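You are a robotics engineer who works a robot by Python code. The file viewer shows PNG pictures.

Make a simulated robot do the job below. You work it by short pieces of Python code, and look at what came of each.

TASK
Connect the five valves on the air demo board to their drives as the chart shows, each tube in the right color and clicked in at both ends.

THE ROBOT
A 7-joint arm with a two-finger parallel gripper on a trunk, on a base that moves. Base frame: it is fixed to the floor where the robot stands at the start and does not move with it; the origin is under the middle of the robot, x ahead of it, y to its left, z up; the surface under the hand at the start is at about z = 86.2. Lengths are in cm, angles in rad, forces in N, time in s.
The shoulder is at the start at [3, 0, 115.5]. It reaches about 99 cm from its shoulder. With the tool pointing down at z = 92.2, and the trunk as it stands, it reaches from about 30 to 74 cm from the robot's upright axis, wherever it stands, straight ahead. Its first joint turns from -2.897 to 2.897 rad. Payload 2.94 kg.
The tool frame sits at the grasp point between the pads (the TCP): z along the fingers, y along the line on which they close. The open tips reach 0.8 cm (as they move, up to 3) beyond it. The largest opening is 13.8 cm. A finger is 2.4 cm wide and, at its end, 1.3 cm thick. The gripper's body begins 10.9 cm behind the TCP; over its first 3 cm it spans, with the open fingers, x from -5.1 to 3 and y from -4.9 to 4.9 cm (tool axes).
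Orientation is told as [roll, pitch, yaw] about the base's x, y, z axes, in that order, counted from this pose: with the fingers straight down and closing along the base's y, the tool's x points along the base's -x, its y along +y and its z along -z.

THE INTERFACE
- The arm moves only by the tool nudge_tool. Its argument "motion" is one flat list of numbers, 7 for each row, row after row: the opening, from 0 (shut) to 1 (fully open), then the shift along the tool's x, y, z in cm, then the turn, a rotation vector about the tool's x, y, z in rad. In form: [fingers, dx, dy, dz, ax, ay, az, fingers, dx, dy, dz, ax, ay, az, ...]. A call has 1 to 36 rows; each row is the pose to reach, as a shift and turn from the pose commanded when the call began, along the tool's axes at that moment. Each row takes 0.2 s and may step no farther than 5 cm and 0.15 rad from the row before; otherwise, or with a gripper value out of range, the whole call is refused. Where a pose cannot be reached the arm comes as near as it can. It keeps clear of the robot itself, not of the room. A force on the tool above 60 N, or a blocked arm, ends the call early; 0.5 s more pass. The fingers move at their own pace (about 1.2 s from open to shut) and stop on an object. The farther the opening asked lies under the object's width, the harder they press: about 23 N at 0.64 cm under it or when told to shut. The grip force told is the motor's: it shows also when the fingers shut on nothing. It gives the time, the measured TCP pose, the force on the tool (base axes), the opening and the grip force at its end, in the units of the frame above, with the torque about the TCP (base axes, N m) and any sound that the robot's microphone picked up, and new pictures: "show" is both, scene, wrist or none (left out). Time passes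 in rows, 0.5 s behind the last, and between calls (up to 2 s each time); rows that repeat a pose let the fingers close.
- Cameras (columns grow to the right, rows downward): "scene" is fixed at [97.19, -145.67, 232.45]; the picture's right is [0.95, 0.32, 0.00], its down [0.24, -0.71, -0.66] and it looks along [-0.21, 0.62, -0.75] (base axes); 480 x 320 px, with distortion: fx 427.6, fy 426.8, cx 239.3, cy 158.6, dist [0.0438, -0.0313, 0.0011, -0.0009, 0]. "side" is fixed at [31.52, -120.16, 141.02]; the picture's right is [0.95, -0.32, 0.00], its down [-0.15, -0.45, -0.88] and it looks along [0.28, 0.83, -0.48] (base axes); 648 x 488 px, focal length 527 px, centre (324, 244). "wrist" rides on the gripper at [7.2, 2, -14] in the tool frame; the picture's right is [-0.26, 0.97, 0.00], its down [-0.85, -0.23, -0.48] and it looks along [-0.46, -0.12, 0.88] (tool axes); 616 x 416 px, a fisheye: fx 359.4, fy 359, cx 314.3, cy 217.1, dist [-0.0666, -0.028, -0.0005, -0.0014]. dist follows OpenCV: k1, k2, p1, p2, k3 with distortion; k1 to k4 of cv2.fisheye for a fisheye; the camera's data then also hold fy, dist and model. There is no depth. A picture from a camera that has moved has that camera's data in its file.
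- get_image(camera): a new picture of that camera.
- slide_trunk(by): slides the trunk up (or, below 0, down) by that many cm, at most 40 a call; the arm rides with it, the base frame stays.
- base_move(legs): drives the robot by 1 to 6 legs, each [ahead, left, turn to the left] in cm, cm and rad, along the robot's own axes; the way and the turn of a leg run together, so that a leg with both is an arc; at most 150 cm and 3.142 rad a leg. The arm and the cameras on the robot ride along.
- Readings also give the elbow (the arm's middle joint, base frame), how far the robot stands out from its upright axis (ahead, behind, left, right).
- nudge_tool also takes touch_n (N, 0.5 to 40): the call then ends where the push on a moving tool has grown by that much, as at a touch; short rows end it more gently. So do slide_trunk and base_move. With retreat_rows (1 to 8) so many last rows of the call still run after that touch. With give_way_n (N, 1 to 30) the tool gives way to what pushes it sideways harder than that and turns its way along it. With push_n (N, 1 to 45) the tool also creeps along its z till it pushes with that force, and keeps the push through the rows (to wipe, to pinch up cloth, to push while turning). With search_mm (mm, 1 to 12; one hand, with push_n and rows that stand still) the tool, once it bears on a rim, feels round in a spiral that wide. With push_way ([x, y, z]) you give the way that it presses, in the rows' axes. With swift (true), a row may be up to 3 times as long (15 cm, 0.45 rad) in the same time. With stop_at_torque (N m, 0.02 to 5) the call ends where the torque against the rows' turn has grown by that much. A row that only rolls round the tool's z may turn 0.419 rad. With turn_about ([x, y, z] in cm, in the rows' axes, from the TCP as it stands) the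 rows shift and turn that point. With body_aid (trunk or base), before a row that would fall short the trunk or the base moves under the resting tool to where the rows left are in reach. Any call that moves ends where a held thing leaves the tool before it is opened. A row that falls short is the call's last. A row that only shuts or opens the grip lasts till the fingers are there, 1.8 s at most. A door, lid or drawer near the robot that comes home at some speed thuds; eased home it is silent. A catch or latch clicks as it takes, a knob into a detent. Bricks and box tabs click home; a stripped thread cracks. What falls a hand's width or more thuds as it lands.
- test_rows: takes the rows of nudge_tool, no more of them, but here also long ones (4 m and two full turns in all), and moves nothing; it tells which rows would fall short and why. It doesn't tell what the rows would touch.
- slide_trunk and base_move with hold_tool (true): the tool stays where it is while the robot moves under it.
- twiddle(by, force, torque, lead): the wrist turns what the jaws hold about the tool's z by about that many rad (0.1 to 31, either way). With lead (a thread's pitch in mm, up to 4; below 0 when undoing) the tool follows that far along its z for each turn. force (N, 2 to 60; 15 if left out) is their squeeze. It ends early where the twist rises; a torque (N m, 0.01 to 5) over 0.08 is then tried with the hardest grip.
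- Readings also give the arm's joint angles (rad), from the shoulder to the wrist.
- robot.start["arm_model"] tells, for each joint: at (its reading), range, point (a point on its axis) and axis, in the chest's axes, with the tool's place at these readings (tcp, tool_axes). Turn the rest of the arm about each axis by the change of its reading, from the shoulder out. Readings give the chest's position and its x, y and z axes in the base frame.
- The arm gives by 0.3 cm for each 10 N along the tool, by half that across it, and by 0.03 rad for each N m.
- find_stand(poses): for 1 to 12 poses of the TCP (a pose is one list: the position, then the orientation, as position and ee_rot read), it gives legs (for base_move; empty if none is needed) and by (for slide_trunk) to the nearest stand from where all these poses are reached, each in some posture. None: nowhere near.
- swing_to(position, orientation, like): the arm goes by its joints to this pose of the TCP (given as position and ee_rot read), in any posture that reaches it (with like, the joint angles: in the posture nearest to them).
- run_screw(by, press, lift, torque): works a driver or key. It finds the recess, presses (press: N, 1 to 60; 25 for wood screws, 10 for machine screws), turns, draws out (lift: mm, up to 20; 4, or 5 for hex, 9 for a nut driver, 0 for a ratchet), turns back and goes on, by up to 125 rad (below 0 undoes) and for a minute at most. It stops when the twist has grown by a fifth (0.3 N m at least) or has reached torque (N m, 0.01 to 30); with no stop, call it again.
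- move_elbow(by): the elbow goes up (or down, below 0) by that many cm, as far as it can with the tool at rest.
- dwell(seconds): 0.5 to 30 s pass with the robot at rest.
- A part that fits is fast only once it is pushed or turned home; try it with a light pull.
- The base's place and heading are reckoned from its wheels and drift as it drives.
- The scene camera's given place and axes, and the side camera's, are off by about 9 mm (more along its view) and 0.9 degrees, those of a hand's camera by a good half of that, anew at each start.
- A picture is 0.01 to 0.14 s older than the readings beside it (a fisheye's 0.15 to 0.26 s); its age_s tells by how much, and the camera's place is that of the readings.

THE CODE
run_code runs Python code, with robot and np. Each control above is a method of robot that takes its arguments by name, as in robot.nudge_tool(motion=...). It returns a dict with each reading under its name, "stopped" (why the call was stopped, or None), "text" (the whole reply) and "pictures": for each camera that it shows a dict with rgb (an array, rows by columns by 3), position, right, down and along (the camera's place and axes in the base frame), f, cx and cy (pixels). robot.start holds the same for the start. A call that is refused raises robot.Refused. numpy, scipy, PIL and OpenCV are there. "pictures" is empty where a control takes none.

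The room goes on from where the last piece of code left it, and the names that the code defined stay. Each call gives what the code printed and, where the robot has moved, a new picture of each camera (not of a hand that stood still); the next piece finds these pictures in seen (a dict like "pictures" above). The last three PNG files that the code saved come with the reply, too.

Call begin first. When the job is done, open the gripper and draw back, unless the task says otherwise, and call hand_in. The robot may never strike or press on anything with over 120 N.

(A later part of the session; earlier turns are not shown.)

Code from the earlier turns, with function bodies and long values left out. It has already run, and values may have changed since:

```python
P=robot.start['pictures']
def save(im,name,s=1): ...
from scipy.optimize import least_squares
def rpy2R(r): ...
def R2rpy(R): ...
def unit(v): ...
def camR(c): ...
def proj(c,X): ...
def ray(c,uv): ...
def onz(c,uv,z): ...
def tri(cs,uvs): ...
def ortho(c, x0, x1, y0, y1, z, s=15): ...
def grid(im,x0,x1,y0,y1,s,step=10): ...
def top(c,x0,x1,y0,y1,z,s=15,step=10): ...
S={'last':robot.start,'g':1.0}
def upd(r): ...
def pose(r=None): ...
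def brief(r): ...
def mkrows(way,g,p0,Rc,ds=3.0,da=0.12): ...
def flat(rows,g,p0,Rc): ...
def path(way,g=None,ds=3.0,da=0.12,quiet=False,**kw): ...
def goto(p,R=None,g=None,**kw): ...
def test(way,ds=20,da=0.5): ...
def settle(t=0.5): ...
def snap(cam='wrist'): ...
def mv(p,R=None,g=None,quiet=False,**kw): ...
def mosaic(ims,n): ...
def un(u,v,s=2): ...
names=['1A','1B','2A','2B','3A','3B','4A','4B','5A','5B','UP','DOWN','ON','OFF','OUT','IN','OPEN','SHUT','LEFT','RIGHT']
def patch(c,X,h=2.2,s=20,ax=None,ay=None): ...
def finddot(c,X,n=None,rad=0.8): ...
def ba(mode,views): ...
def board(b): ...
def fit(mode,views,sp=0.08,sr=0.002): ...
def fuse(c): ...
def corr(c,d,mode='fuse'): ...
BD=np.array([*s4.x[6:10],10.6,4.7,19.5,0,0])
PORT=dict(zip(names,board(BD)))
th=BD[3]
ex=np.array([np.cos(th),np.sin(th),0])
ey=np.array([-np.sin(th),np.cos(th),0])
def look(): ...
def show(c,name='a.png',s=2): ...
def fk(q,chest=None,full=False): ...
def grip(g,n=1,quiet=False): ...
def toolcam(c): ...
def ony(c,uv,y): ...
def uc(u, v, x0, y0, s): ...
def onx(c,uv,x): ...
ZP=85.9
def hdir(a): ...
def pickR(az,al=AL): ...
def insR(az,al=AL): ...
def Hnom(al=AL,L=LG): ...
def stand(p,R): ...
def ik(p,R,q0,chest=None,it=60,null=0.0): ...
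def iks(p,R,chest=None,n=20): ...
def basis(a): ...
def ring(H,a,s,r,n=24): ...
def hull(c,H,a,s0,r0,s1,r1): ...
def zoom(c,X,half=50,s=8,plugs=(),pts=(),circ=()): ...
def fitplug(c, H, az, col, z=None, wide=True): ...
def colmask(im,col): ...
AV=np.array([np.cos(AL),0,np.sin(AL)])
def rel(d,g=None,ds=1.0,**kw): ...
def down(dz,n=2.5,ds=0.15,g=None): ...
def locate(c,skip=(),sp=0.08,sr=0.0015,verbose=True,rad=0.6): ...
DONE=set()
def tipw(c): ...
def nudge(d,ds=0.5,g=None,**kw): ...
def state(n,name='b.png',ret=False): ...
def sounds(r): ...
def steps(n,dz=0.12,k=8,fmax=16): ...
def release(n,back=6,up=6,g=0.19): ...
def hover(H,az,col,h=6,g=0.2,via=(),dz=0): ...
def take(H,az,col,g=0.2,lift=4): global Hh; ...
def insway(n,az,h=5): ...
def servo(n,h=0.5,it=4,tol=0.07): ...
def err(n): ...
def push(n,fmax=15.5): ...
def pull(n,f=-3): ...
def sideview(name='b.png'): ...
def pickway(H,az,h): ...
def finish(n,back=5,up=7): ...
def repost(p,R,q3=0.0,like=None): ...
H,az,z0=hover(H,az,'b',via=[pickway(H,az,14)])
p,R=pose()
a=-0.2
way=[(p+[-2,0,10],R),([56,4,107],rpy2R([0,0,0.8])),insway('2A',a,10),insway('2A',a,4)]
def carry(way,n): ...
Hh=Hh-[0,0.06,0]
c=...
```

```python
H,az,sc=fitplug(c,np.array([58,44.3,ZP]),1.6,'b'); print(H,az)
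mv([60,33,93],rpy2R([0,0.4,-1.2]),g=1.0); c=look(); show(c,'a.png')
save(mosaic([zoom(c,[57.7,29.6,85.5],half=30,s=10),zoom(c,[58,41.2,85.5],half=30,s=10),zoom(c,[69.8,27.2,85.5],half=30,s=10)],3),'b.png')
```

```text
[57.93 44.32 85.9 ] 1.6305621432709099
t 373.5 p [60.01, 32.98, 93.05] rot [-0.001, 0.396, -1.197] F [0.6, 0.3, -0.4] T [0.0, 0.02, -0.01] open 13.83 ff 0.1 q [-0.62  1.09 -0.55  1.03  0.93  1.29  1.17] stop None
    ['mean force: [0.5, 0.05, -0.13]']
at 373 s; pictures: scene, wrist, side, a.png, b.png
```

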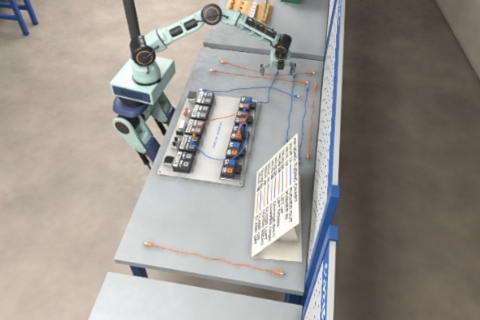

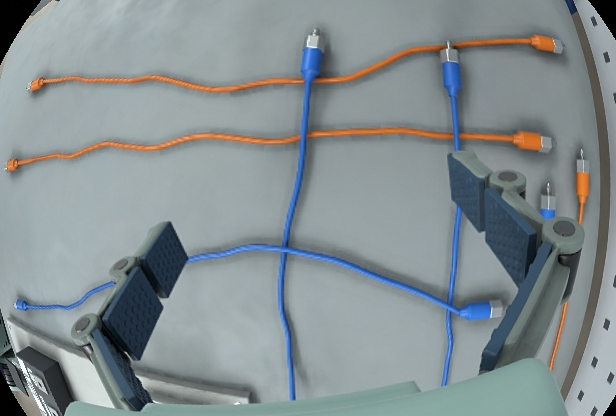

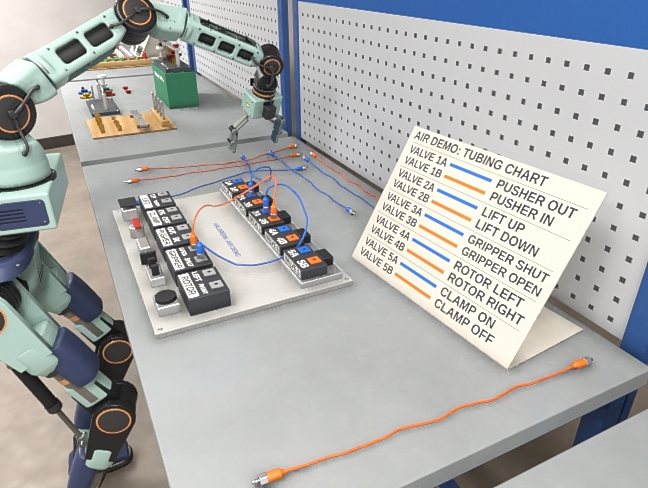

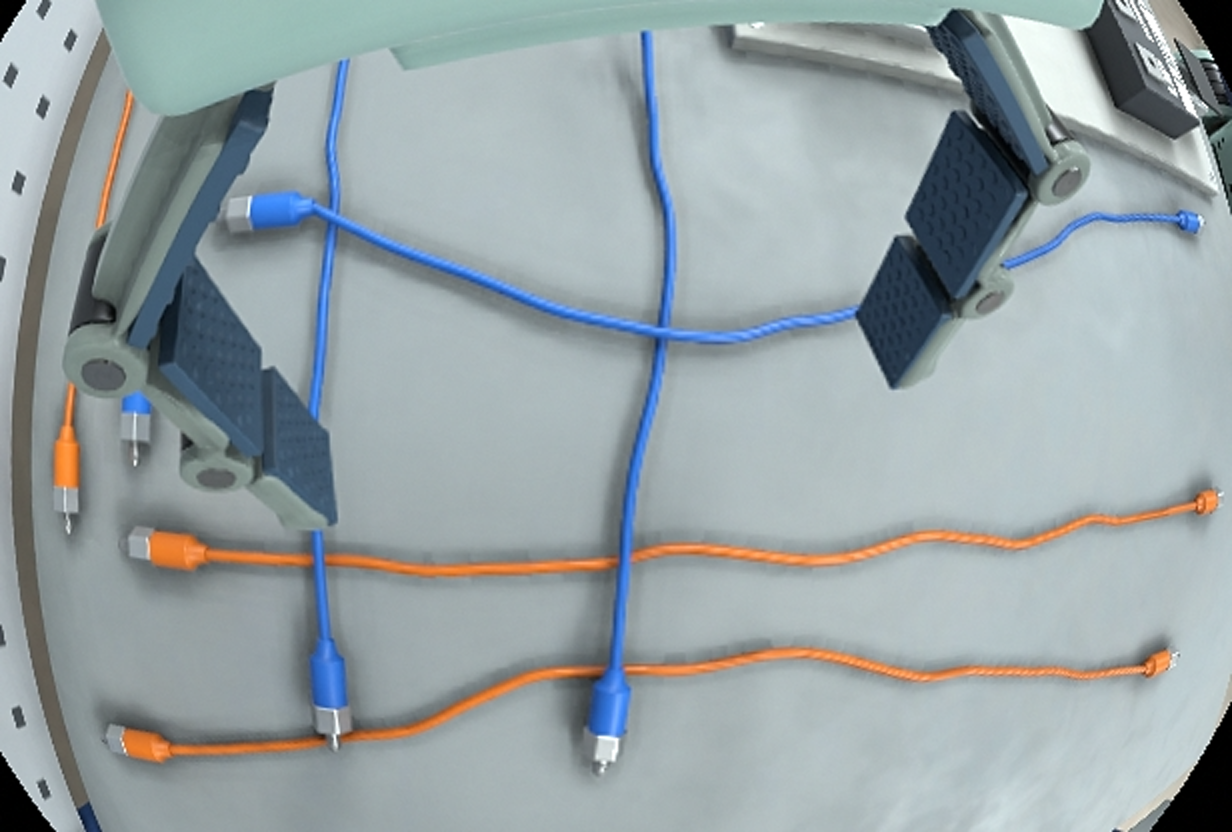

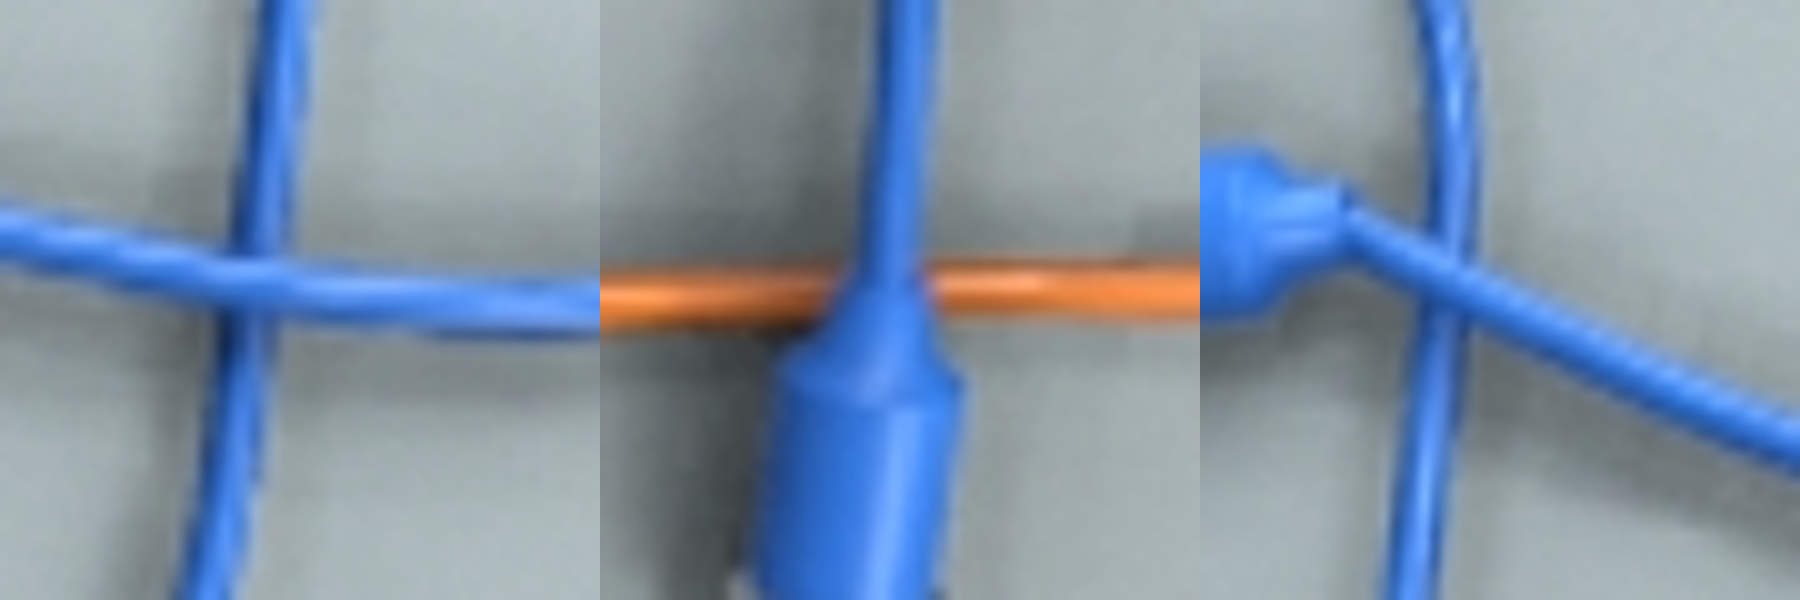

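```python
sd,sc_=P['side'],P['scene']
for a_,b_ in [((103,410),(197,262)),((135,337),(298,122)),((125,497),(212,295))]:
    print(tri([sd,sc_],[np.array(a_)/2.2,np.array(b_)/4+[100,30]]))
print('edge',onz(sd,[np.array([180,368])/2.2,np.array([372,1070])/2.2],85.2), onz(sc_,[np.array([58,915])/4+[100,30],np.array([810,1050])/4+[100,30]],85.2))
H=np.array([23.7,15.55,ZP]); az=3.33
via=[([55,28,105],rpy2R([0,0.3,-0.8])),([38,20,108],rpy2R([0,0.3,0.1])),pickway(H,az,12)]
print(test(via+[pickway(H,az,0)]))
```

```text
(array([ 11.55, -17.35, 104.39]), [4.3, 1.6])
(array([ 10.19,  13.61, 101.39]), [6.1, 2.6])
(array([ 10.18, -13.06,  94.79]), [7.4, 2.9])
edge [[ 10.6   48.05  85.2 ]
 [ 27.34 -74.45  85.2 ]] [[ 27.69 -86.65  85.2 ]
 [ 97.97 -77.12  85.2 ]]
every row is in reach
at 373 s; pictures: scene, wrist, side
```

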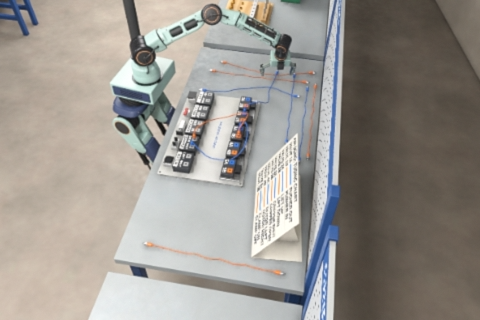

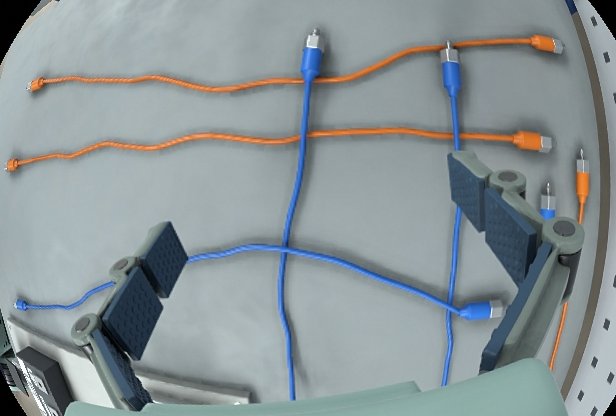

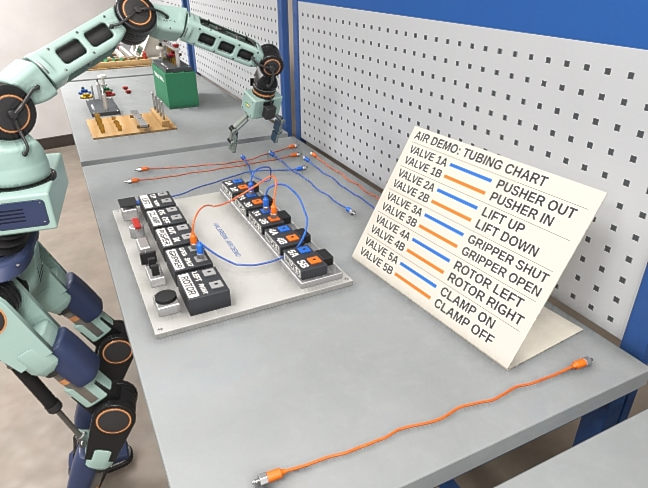

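```python
H,az,z0=hover(H,az,'b',via=via); brief(S['last']); save(z0,'b.png'); c=take(H,az,'b'); brief(S['last'])
```

```text
hover fit [23.84 15.6  85.9 ] 3.389 530
t 378.4 p [26.55, 16.24, 93.48] rot [-0.002, 0.875, 0.178] F [0.2, 0.1, -1.0] T [0.0, 0.02, 0.0] open 2.76 ff 0.1 q [-0.76  0.82 -0.43  1.83  0.4   1.48 -0.11] stop None
    ['mean force: [0.01, 0.07, -0.43]']
near fit [23.94 15.61 85.9 ] 3.401 671
down: z-nom -0.04 touch Ht [ 0.55 -0.16  3.52] along err -0.04 daz 0.01 785
opening 1.29 22.6
t 387.5 p [26.97, 16.44, 91.82] rot [0.0, 0.873, 0.249] F [-0.5, -0.1, -0.2] T [0.01, -0.03, 0.0] open 1.29 ff 22.6 q [-0.77  0.86 -0.41  1.8   0.38  1.46 -0.13] stop None
    ['mean force: [0.16, -0.4, -0.23]']
at 388 s; pictures: scene, wrist, side, b.png, a.png
```

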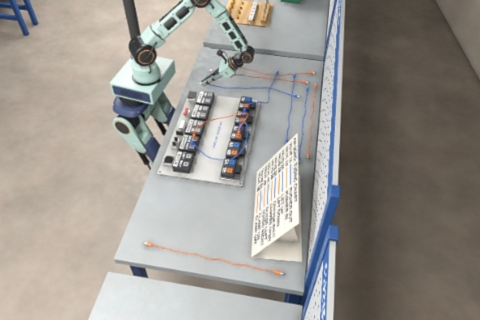

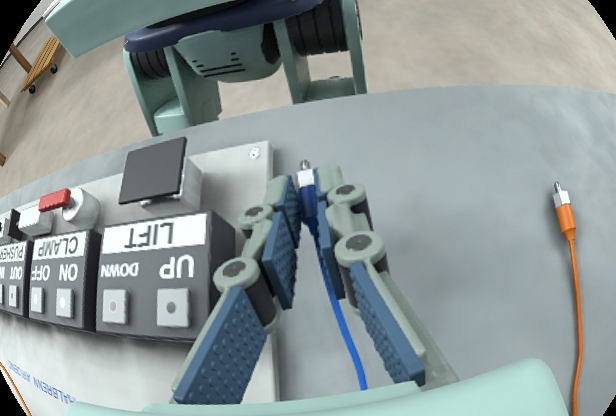

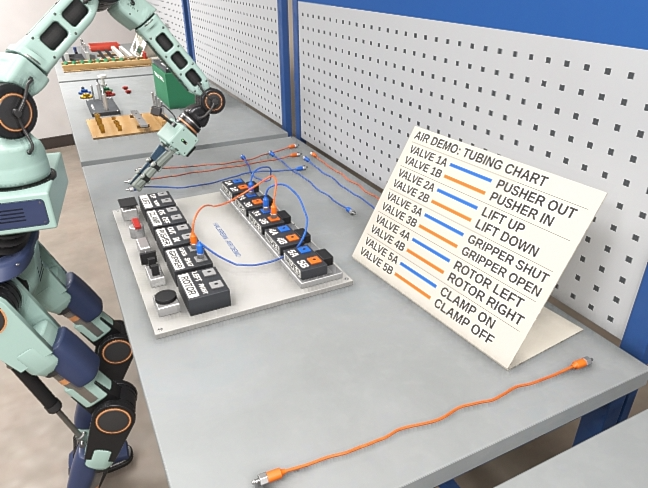

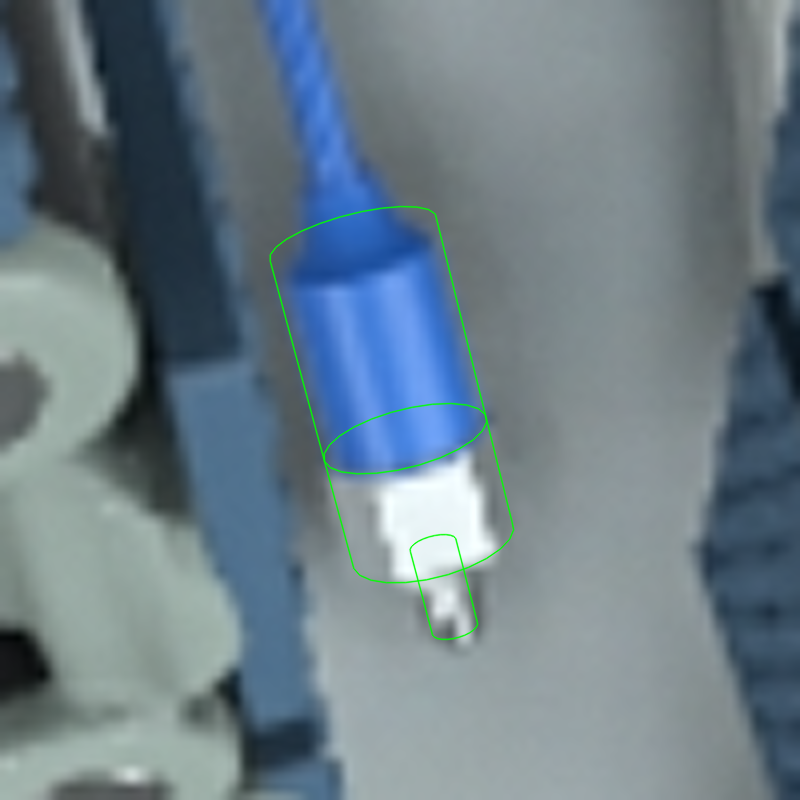

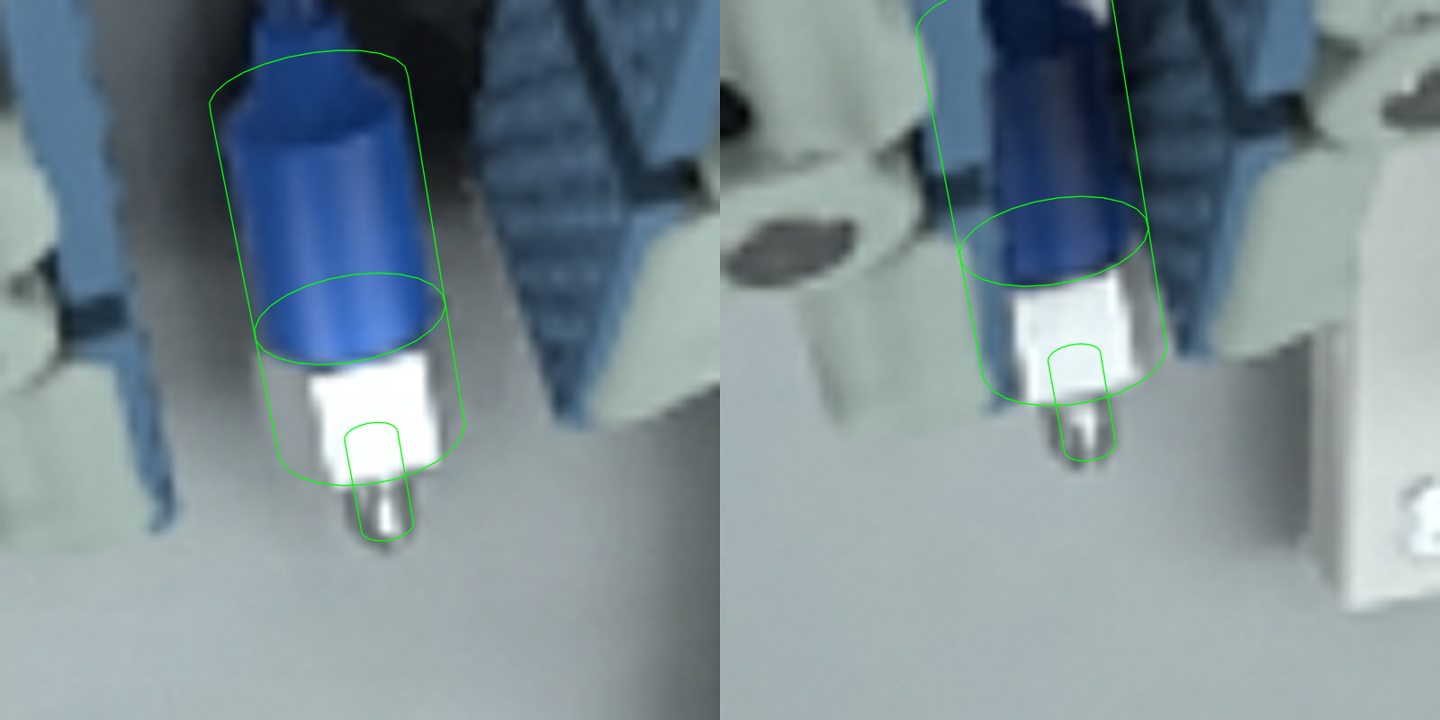

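```python
def relocate(c=None,rad=1.3):
    global PORT,ex,ey,th,BD
    c=c or look(); obs=[]
    for n in names:
        if n in DONE: continue
        uv=proj(c,PORT[n])[0]; d=PORT[n]-c['position']
        if not(8<uv[0]<608 and 8<uv[1]<408) or np.linalg.norm(d)>48 or unit(d)@c['along']<0.4: continue
        uv=finddot(c,PORT[n],rad=rad)
        if uv is not None: obs.append((n,uv))
    if len(obs)<3: print('too few',obs); return c
    idx=[names.index(n) for n,_ in obs]; U=np.array([u for _,u in obs])
    def bb(x): b=BD.copy(); b[[0,1,3]]+=x[:3]; return b
    f=lambda x:np.r_[(proj(c,board(bb(x))[idx]+[0,0,x[3]])-U).ravel()/0.3,x[3]/0.1]
    s=least_squares(f,np.zeros(4),loss='soft_l1',f_scale=2,x_scale=[1,1,.02,1])
    BD=bb(s.x); PORT=dict(zip(names,board(BD))); th=BD[3]; ex=hdir(th); ey=hdir(th+np.pi/2)
    print('relocate',[n for n,_ in obs],'shift',s.x.round(3).tolist(),'res',np.abs(f(s.x)[:-1]).max()*0.3,'board',BD[:4].round(3).tolist())
    return c
def drive(legs,**kw):
    r=upd(robot.base_move(legs=legs,**kw)); r=settle(); brief(r); print(r['robot x, y, heading'],r['stands out']); return r
p,R=pose(); path([(p+[1,-1,6],R),([36,6,103],rpy2R([0,0.2,0.2]))],ds=2,touch_n=5); settle()
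drive([[-20,0,0]],hold_tool=True); c=relocate(); show(c)
a=0.14; way=[insway('ON',a,9),insway('ON',a,4)]; print(test(way+[insway('ON',a,0)]))
```

```text
t 395.8 p [35.75, 5.97, 102.86] rot [0.007, 0.197, 0.197] F [-0.7, 0.1, 0.0] T [0.02, 0.0, -0.01] open 1.29 ff 22.5 q [-0.76  0.23 -0.65  2.11  0.15  1.05 -0.17] stop None
    ["joints allow a turn about the tool's z of: [4.189, -2.967]"]
t 401.2 p [36.5, 6.05, 102.82] rot [0.005, 0.198, 0.197] F [-0.4, 0.0, 0.2] T [-0.02, 0.02, 0.01] open 1.29 ff 23.0 q [-0.46  0.74 -0.56  1.33  0.34  1.37 -0.31] stop None
    ['mean force: [0.42, -0.06, -0.33]']
[-19.21, 0.14, 0.003] [65.5, 28.3, 28.3, 28.3]
relocate ['1B', '4A', 'UP', 'DOWN', 'ON', 'OFF', 'OUT', 'IN'] shift [0.076, 0.094, 0.0, 0.01] res 1.156068668870546 board [54.266, -11.586, 90.234, 0.14]
every row is in reach
at 401 s; pictures: scene, wrist, side, a.png
```

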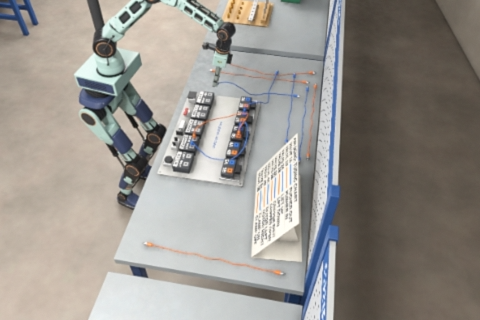

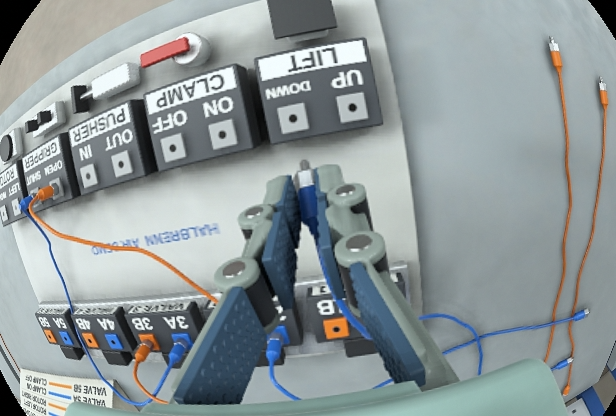

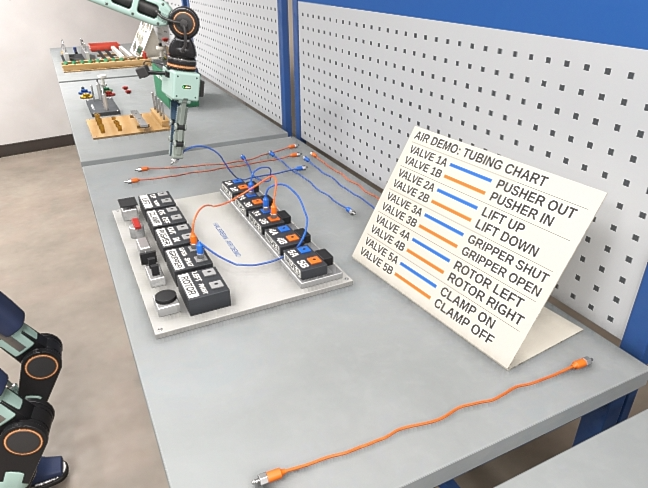

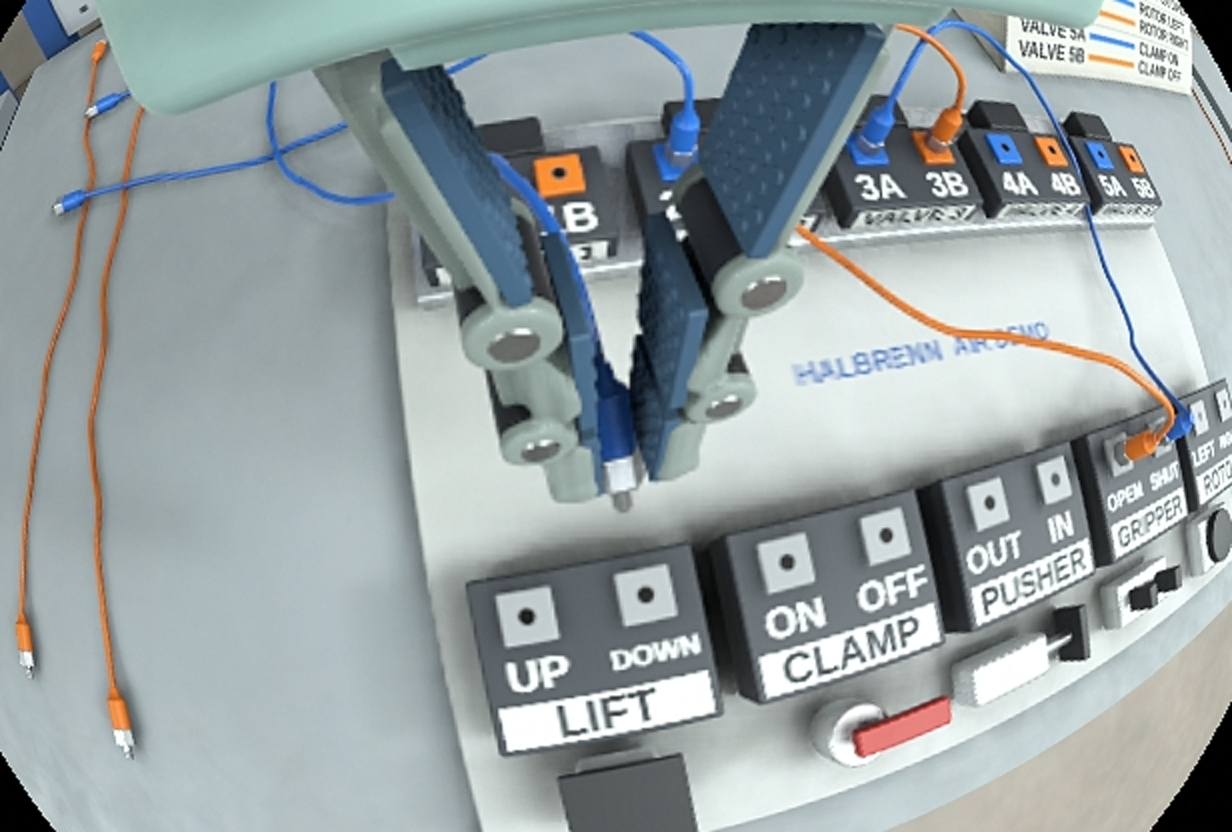

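```python
carry(way,'ON')
```

```text
t 407.5 p [31.13, -1.91, 97.5] rot [0.006, -0.696, 0.14] F [-0.6, 0.5, -0.1] T [0.02, -0.03, -0.06] open 1.29 ff 22.6 q [-0.09  0.3  -0.25  2.45  2.4   0.37 -2.62] stop None
    ["joints allow a turn about the tool's z of: [6.109, -1.745]"]
locate ['1A', 'UP', 'DOWN', 'ON', 'OFF', 'OUT', 'IN', 'LEFT'] res [0.1 0.1 0.1 0.1 0.1 0.1 0.  0.1] shift [ 0.06  0.07 -0.15]
err [-0.03 -0.05 -2.54]
err [-0.07  0.09 -0.09]
err [ 0.07  0.02 -0.09]
err [-0.05 -0.02  0.02]
tilt [ 0. -0. -1.]
tip-port (ahead,left,up) [0.05 0.01 0.48]
at 412 s; pictures: scene, wrist, side, a.png, b.png
```

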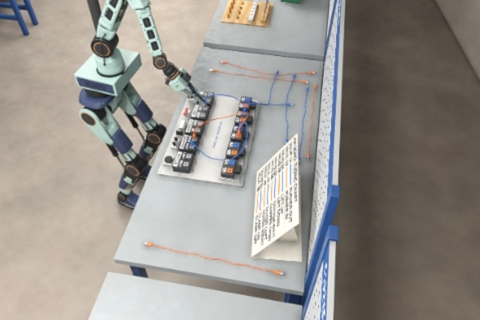

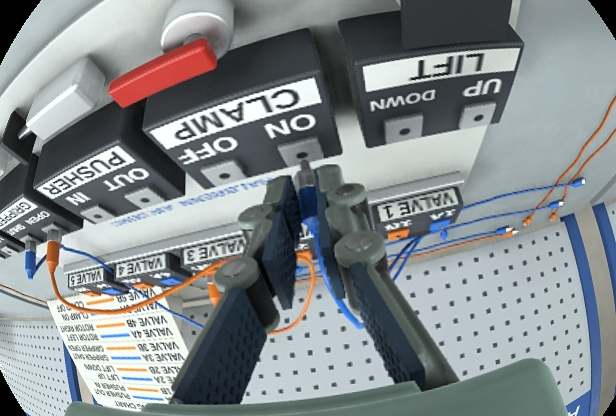

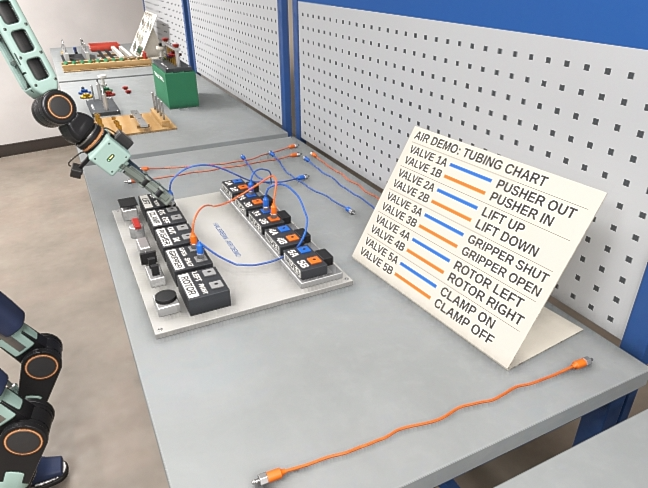

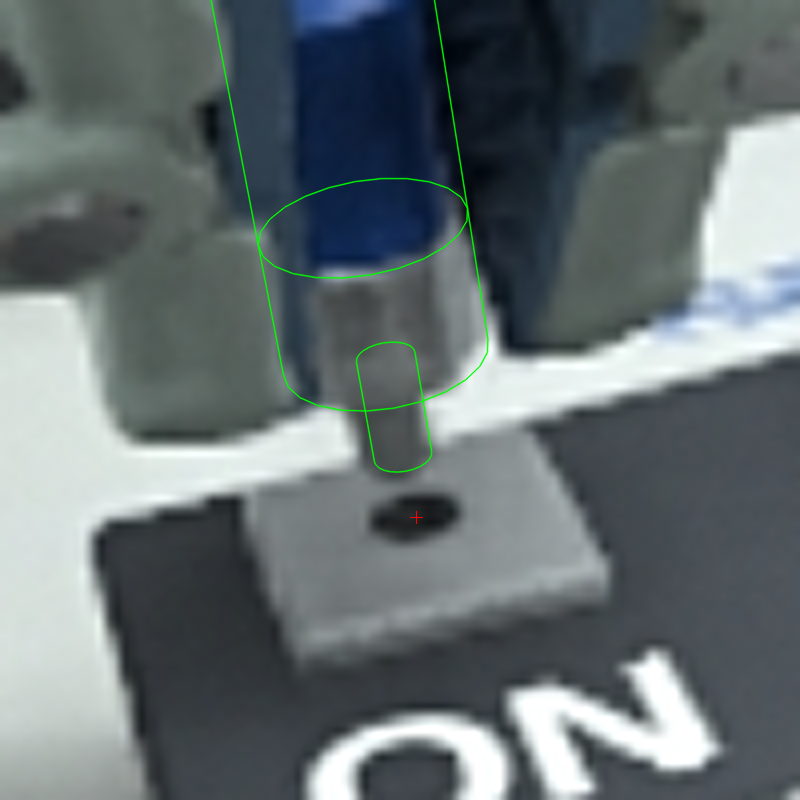

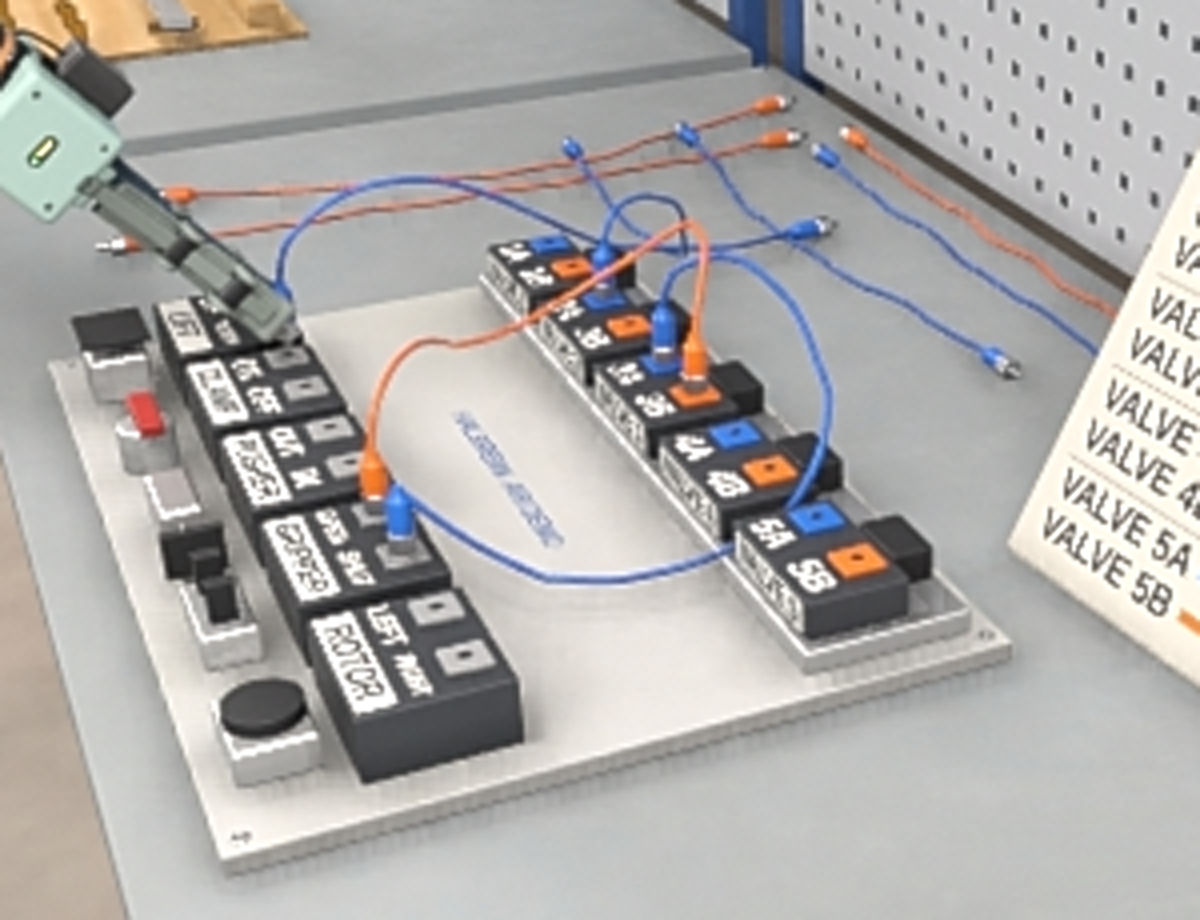

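```python
nudge(-0.05*ey-0.05*ex); settle()
if finish('ON',back=4,up=9):
    mv([40,10,116],rpy2R([0,-0.2,0.2]),g=1.0); c=locate(look()); save(top(c,35,88,-15,55,ZP,20,5),'b.png')
```

```text
touch [-0.09 -0.1  -0.06] [0.32, -0.29, -0.17] []
[-0.03 -0.05 -0.11] F [-0.79  0.39  4.5 ] 1.29 []
[-0.03 -0.05 -0.18] F [-0.64  0.5   5.18] 1.29 []
[-0.03 -0.05 -0.21] F [-0.72  0.07  5.99] 1.29 []
[-0.03 -0.05 -0.27] F [-1.21  0.14  8.37] 1.29 []
[ 0.07 -0.04 -0.35] F [-0.9   0.14  9.55] 1.29 []
[ 0.07 -0.04 -0.35] F [ 0.04  0.41 10.27] 1.29 []
[ 0.08 -0.04 -0.4 ] F [-0.56  0.56 12.1 ] 1.29 []
[ 0.05 -0.04 -0.76] F [0.37 0.66 8.88] 1.29 ['heard: snap']
[ 0.05 -0.03 -0.77] F [ 0.32  0.31 10.51] 1.29 []
[ 0.06 -0.03 -0.78] F [-0.62  0.88 13.9 ] 1.29 []
tip-port (ahead,left,up) [ 0.06 -0.03 -0.78]
pull 2 [-0.07 -0.03 -0.78] F [ 2.2   0.47 -4.78] 1.29 []
t 431.7 p [28.33, -2.37, 105.56] rot [0.001, -0.698, 0.136] F [-0.9, -0.7, -0.6] T [-0.01, 0.02, 0.03] open 2.67 ff 0.2 q [-0.23 -0.   -0.4   2.47  1.56  0.19 -1.8 ] stop None
    ["joints allow a turn about the tool's z of: [4.887, -1.222]"]
ON DONE
t 434.4 p [40.12, 10.08, 116.11] rot [-0.004, -0.203, 0.206] F [-0.3, 0.3, -0.6] T [0.05, 0.03, 0.0] open 13.8 ff 0.1 q [-0.4   0.41 -0.3   1.4   0.14  1.14 -0.12] stop None
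    ['mean force: [0.25, 0.25, 0.08]']
locate ['1A', '1B', 'OFF', 'OUT'] res [0.  0.1 0.  0. ] shift [-0.01  0.12 -0.01]
at 434 s; pictures: scene, wrist, side, a.png, b.png
```

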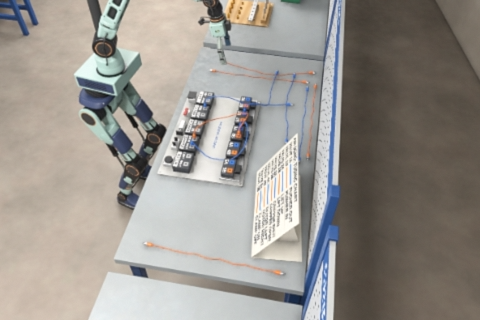

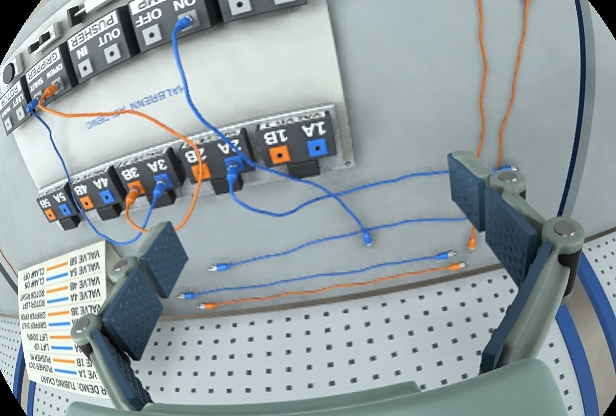

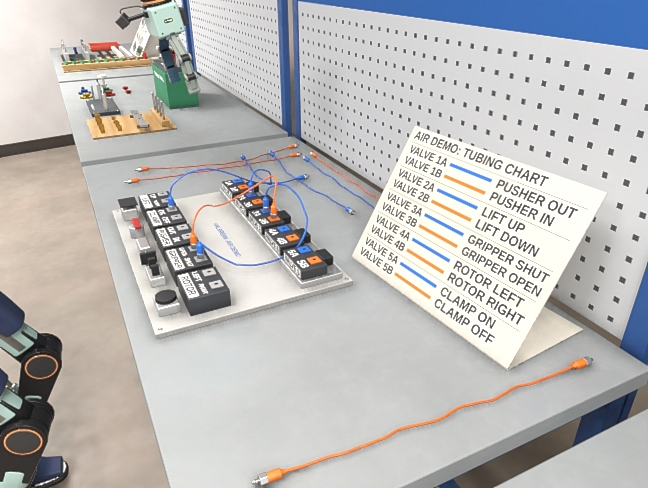

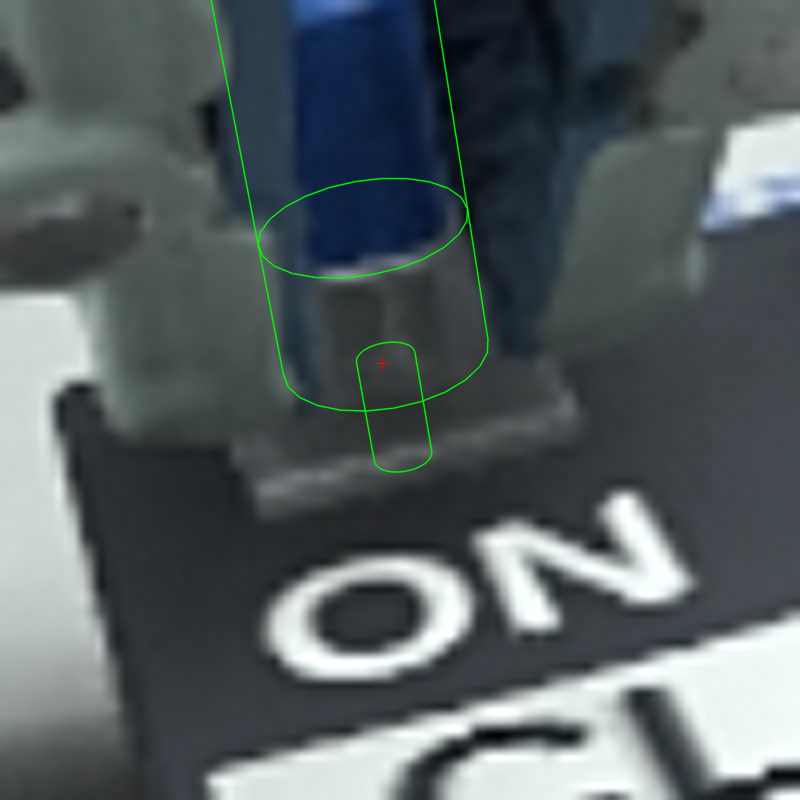

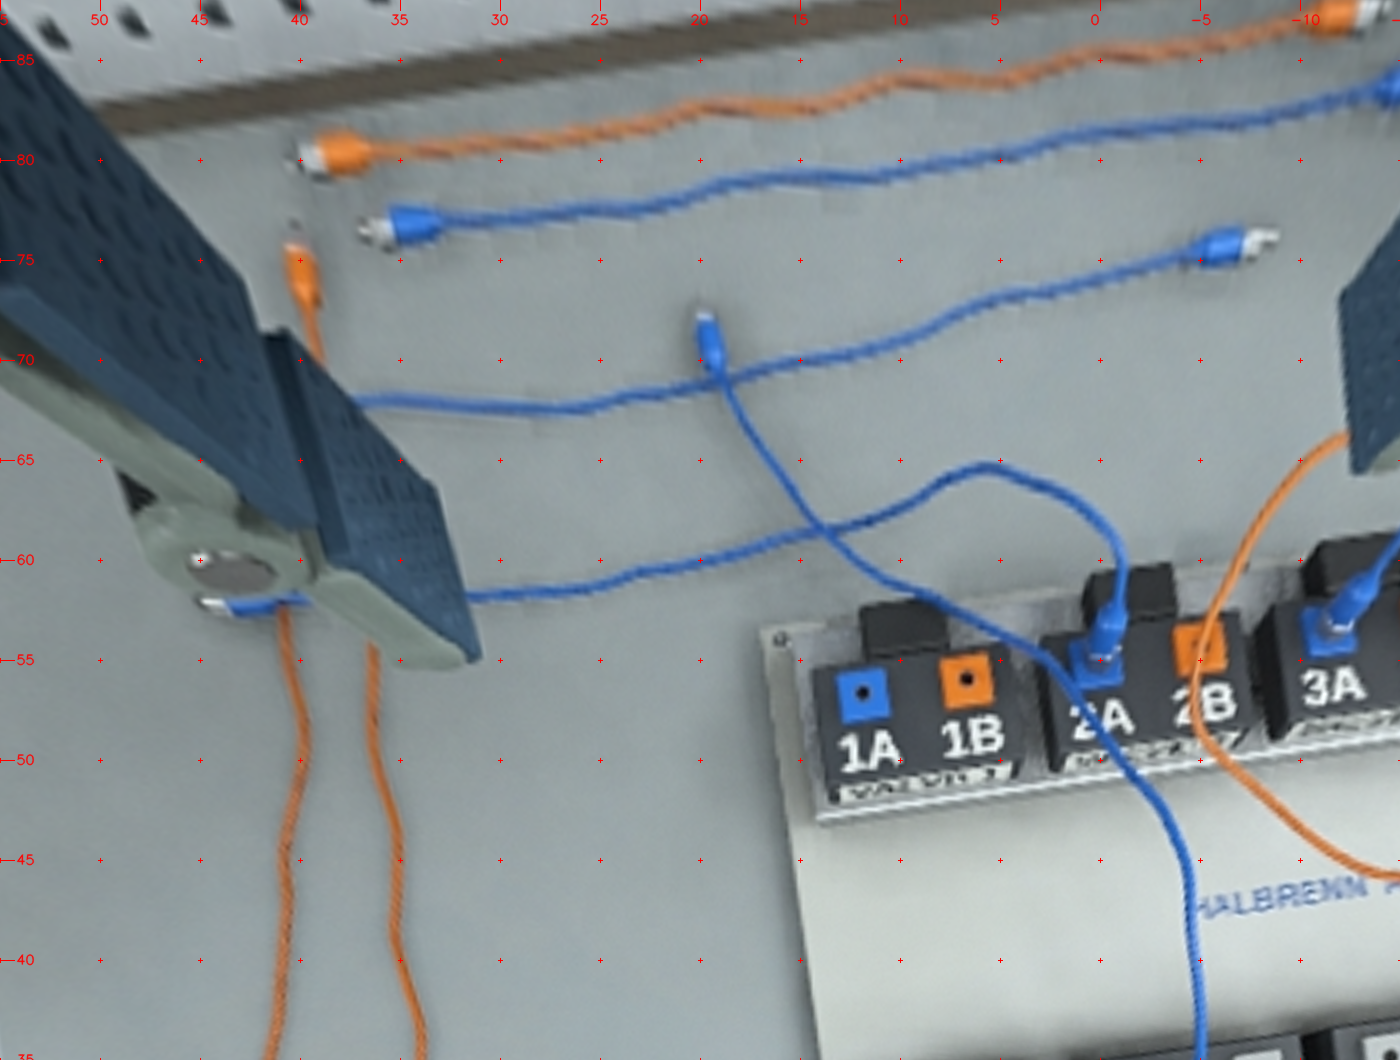

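```python
drive([[10,0,0]],hold_tool=True); c=relocate()
H,az,sc=fitplug(c,np.array([72.4,19.8,ZP]),0.25,'b'); print(H,az)
for sg in (1,-1):
    via=[([50,18,114],rpy2R([0,0,sg*1.2])),([56,18,110],rpy2R([0,0.3,sg*2.3])),pickway(H,az,15)]
    print(sg,test(via+[pickway(H,az,0)]))
```

```text
t 437.6 p [40.48, 10.3, 116.1] rot [-0.005, -0.204, 0.208] F [0.2, 0.6, 0.5] T [-0.01, -0.02, -0.01] open 13.8 ff 0.0 q [-0.48  0.13 -0.29  1.77  0.04  1.04 -0.02] stop None
    ['mean force: [-0.03, -0.12, -0.02]']
[-9.12, 0.18, 0.003] [52.5, 28.3, 28.3, 28.3]
relocate ['1A', '1B', 'OFF', 'OUT', 'IN'] shift [0.117, -0.184, -0.0, -0.015] res 1.4866416425505804 board [54.384, -11.77, 90.234, 0.14]
[72.06 19.67 85.9 ] 0.33436826697035454
1 would fall short: row 9 (row 9: the arm is stretched; short by 3.5 cm and 3.857 rad; another posture of the arm reaches the last pose; with body_aid the robot looks for a place from which the rows are in reach)
-1 every row is in reach
at 438 s; pictures: scene, wrist, side
```

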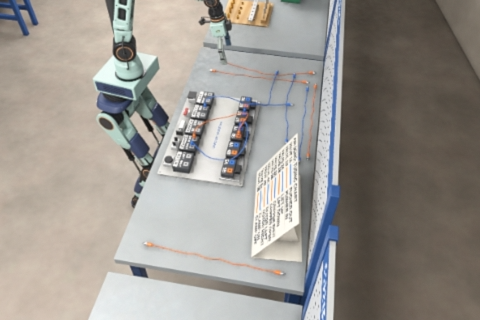

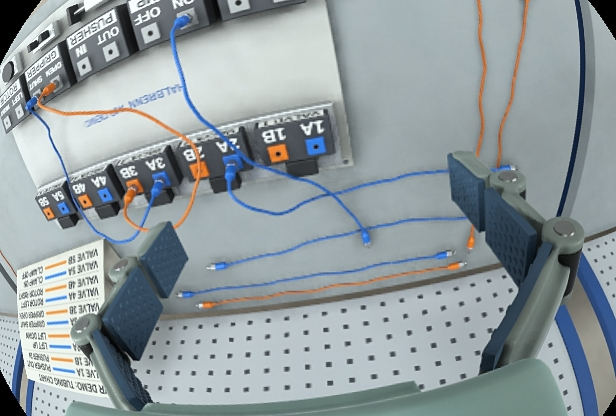

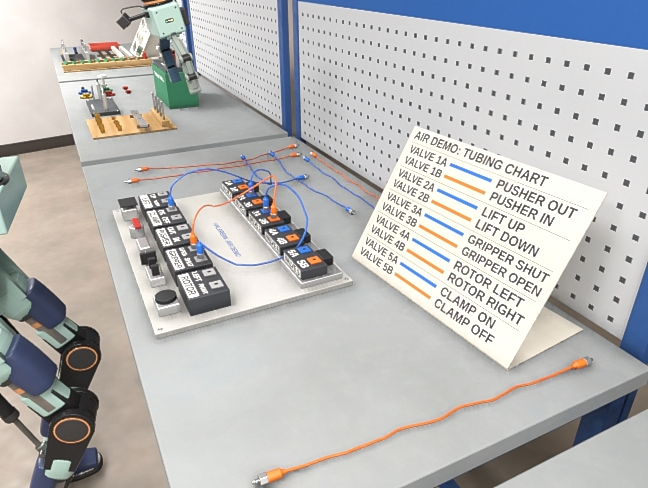

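```python
H,az,z0=hover(H,az,'b',via=via); brief(S['last']); print(S['last']['elbow']); save(z0,'b.png')
```

```text
hover fit [72.4  19.76 85.9 ] 0.293 563
t 445.8 p [69.06, 18.62, 93.6] rot [0.012, 0.872, -2.801] F [-0.1, 0.1, -0.6] T [0.02, 0.01, -0.02] open 2.8 ff 0.0 q [ 0.19  1.02  0.62  1.49  0.93 -0.27  1.72] stop None
    ['mean force: [-0.51, 0.3, 0.17]']
[25.98, -4.12, 131.97]
at 446 s; pictures: scene, wrist, side, b.png
```

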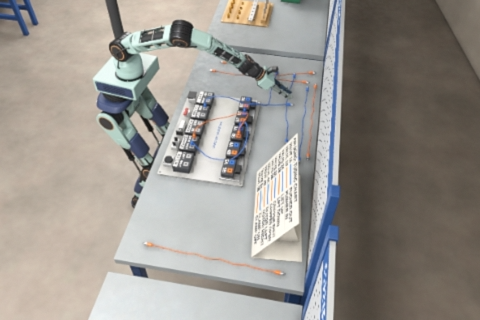

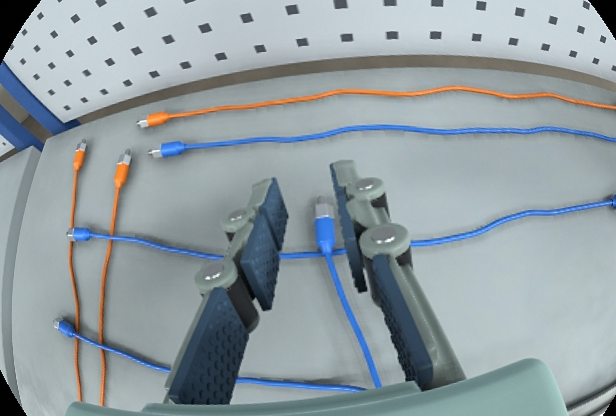

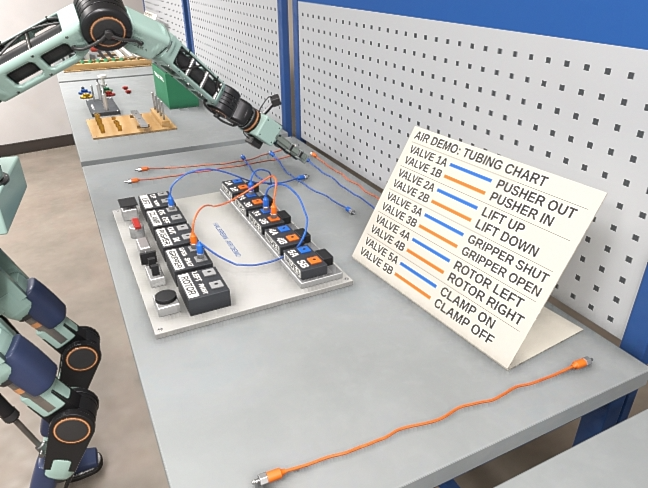

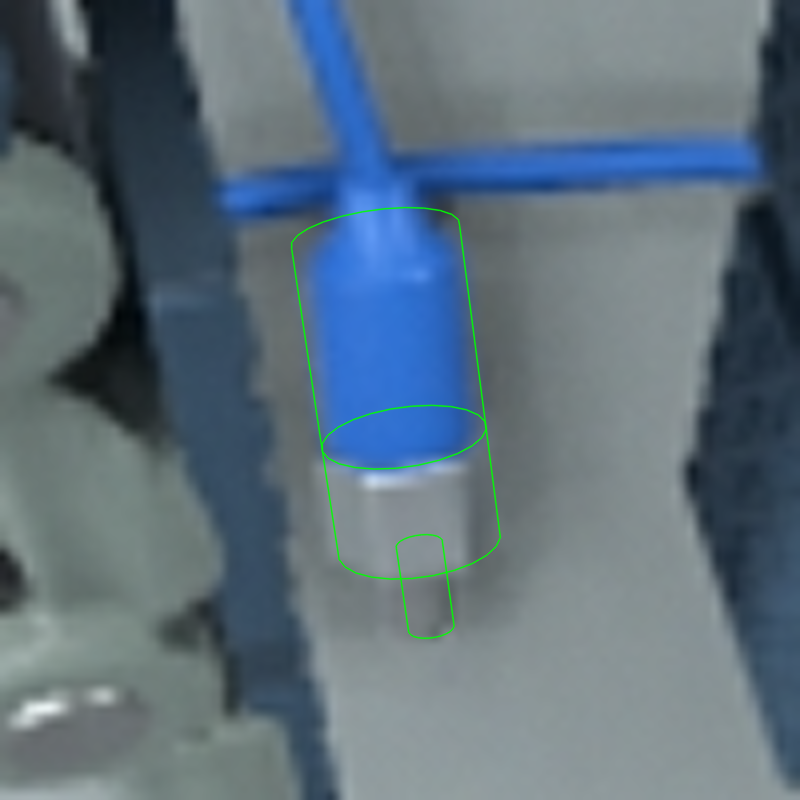

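```python
c=take(H,az-0.02,'b'); brief(S['last'])
p,R=pose()
for a in [0.14,-0.2]:
    way=[(p+[-7,-4,14],R),([54,6,113],rpy2R([0,0.3,-2.0])),([50,-10,114],rpy2R([0,0,-0.9])),([50,-24,110],rpy2R([0,-0.3,-0.2])),insway('5A',a,9),insway('5A',a,4)]
    print(test(way+[insway('5A',a,0)]))
```

```text
near fit [72.33 19.65 85.9 ] 0.287 721
down: z-nom -0.01 touch Ht [0.59 0.19 3.6 ] along err 0.04 daz -0.04 648
opening 1.27 22.4
t 454.5 p [69.36, 18.69, 91.98] rot [0.002, 0.871, -2.874] F [-0.4, 0.2, 0.5] T [0.01, -0.01, 0.01] open 1.27 ff 22.4 q [ 0.18  1.07  0.64  1.47  0.93 -0.35  1.74] stop None
    ['mean force: [0.18, 0.21, 0.03]']
every row is in reach
every row is in reach
at 455 s; pictures: scene, wrist, side, a.png
```

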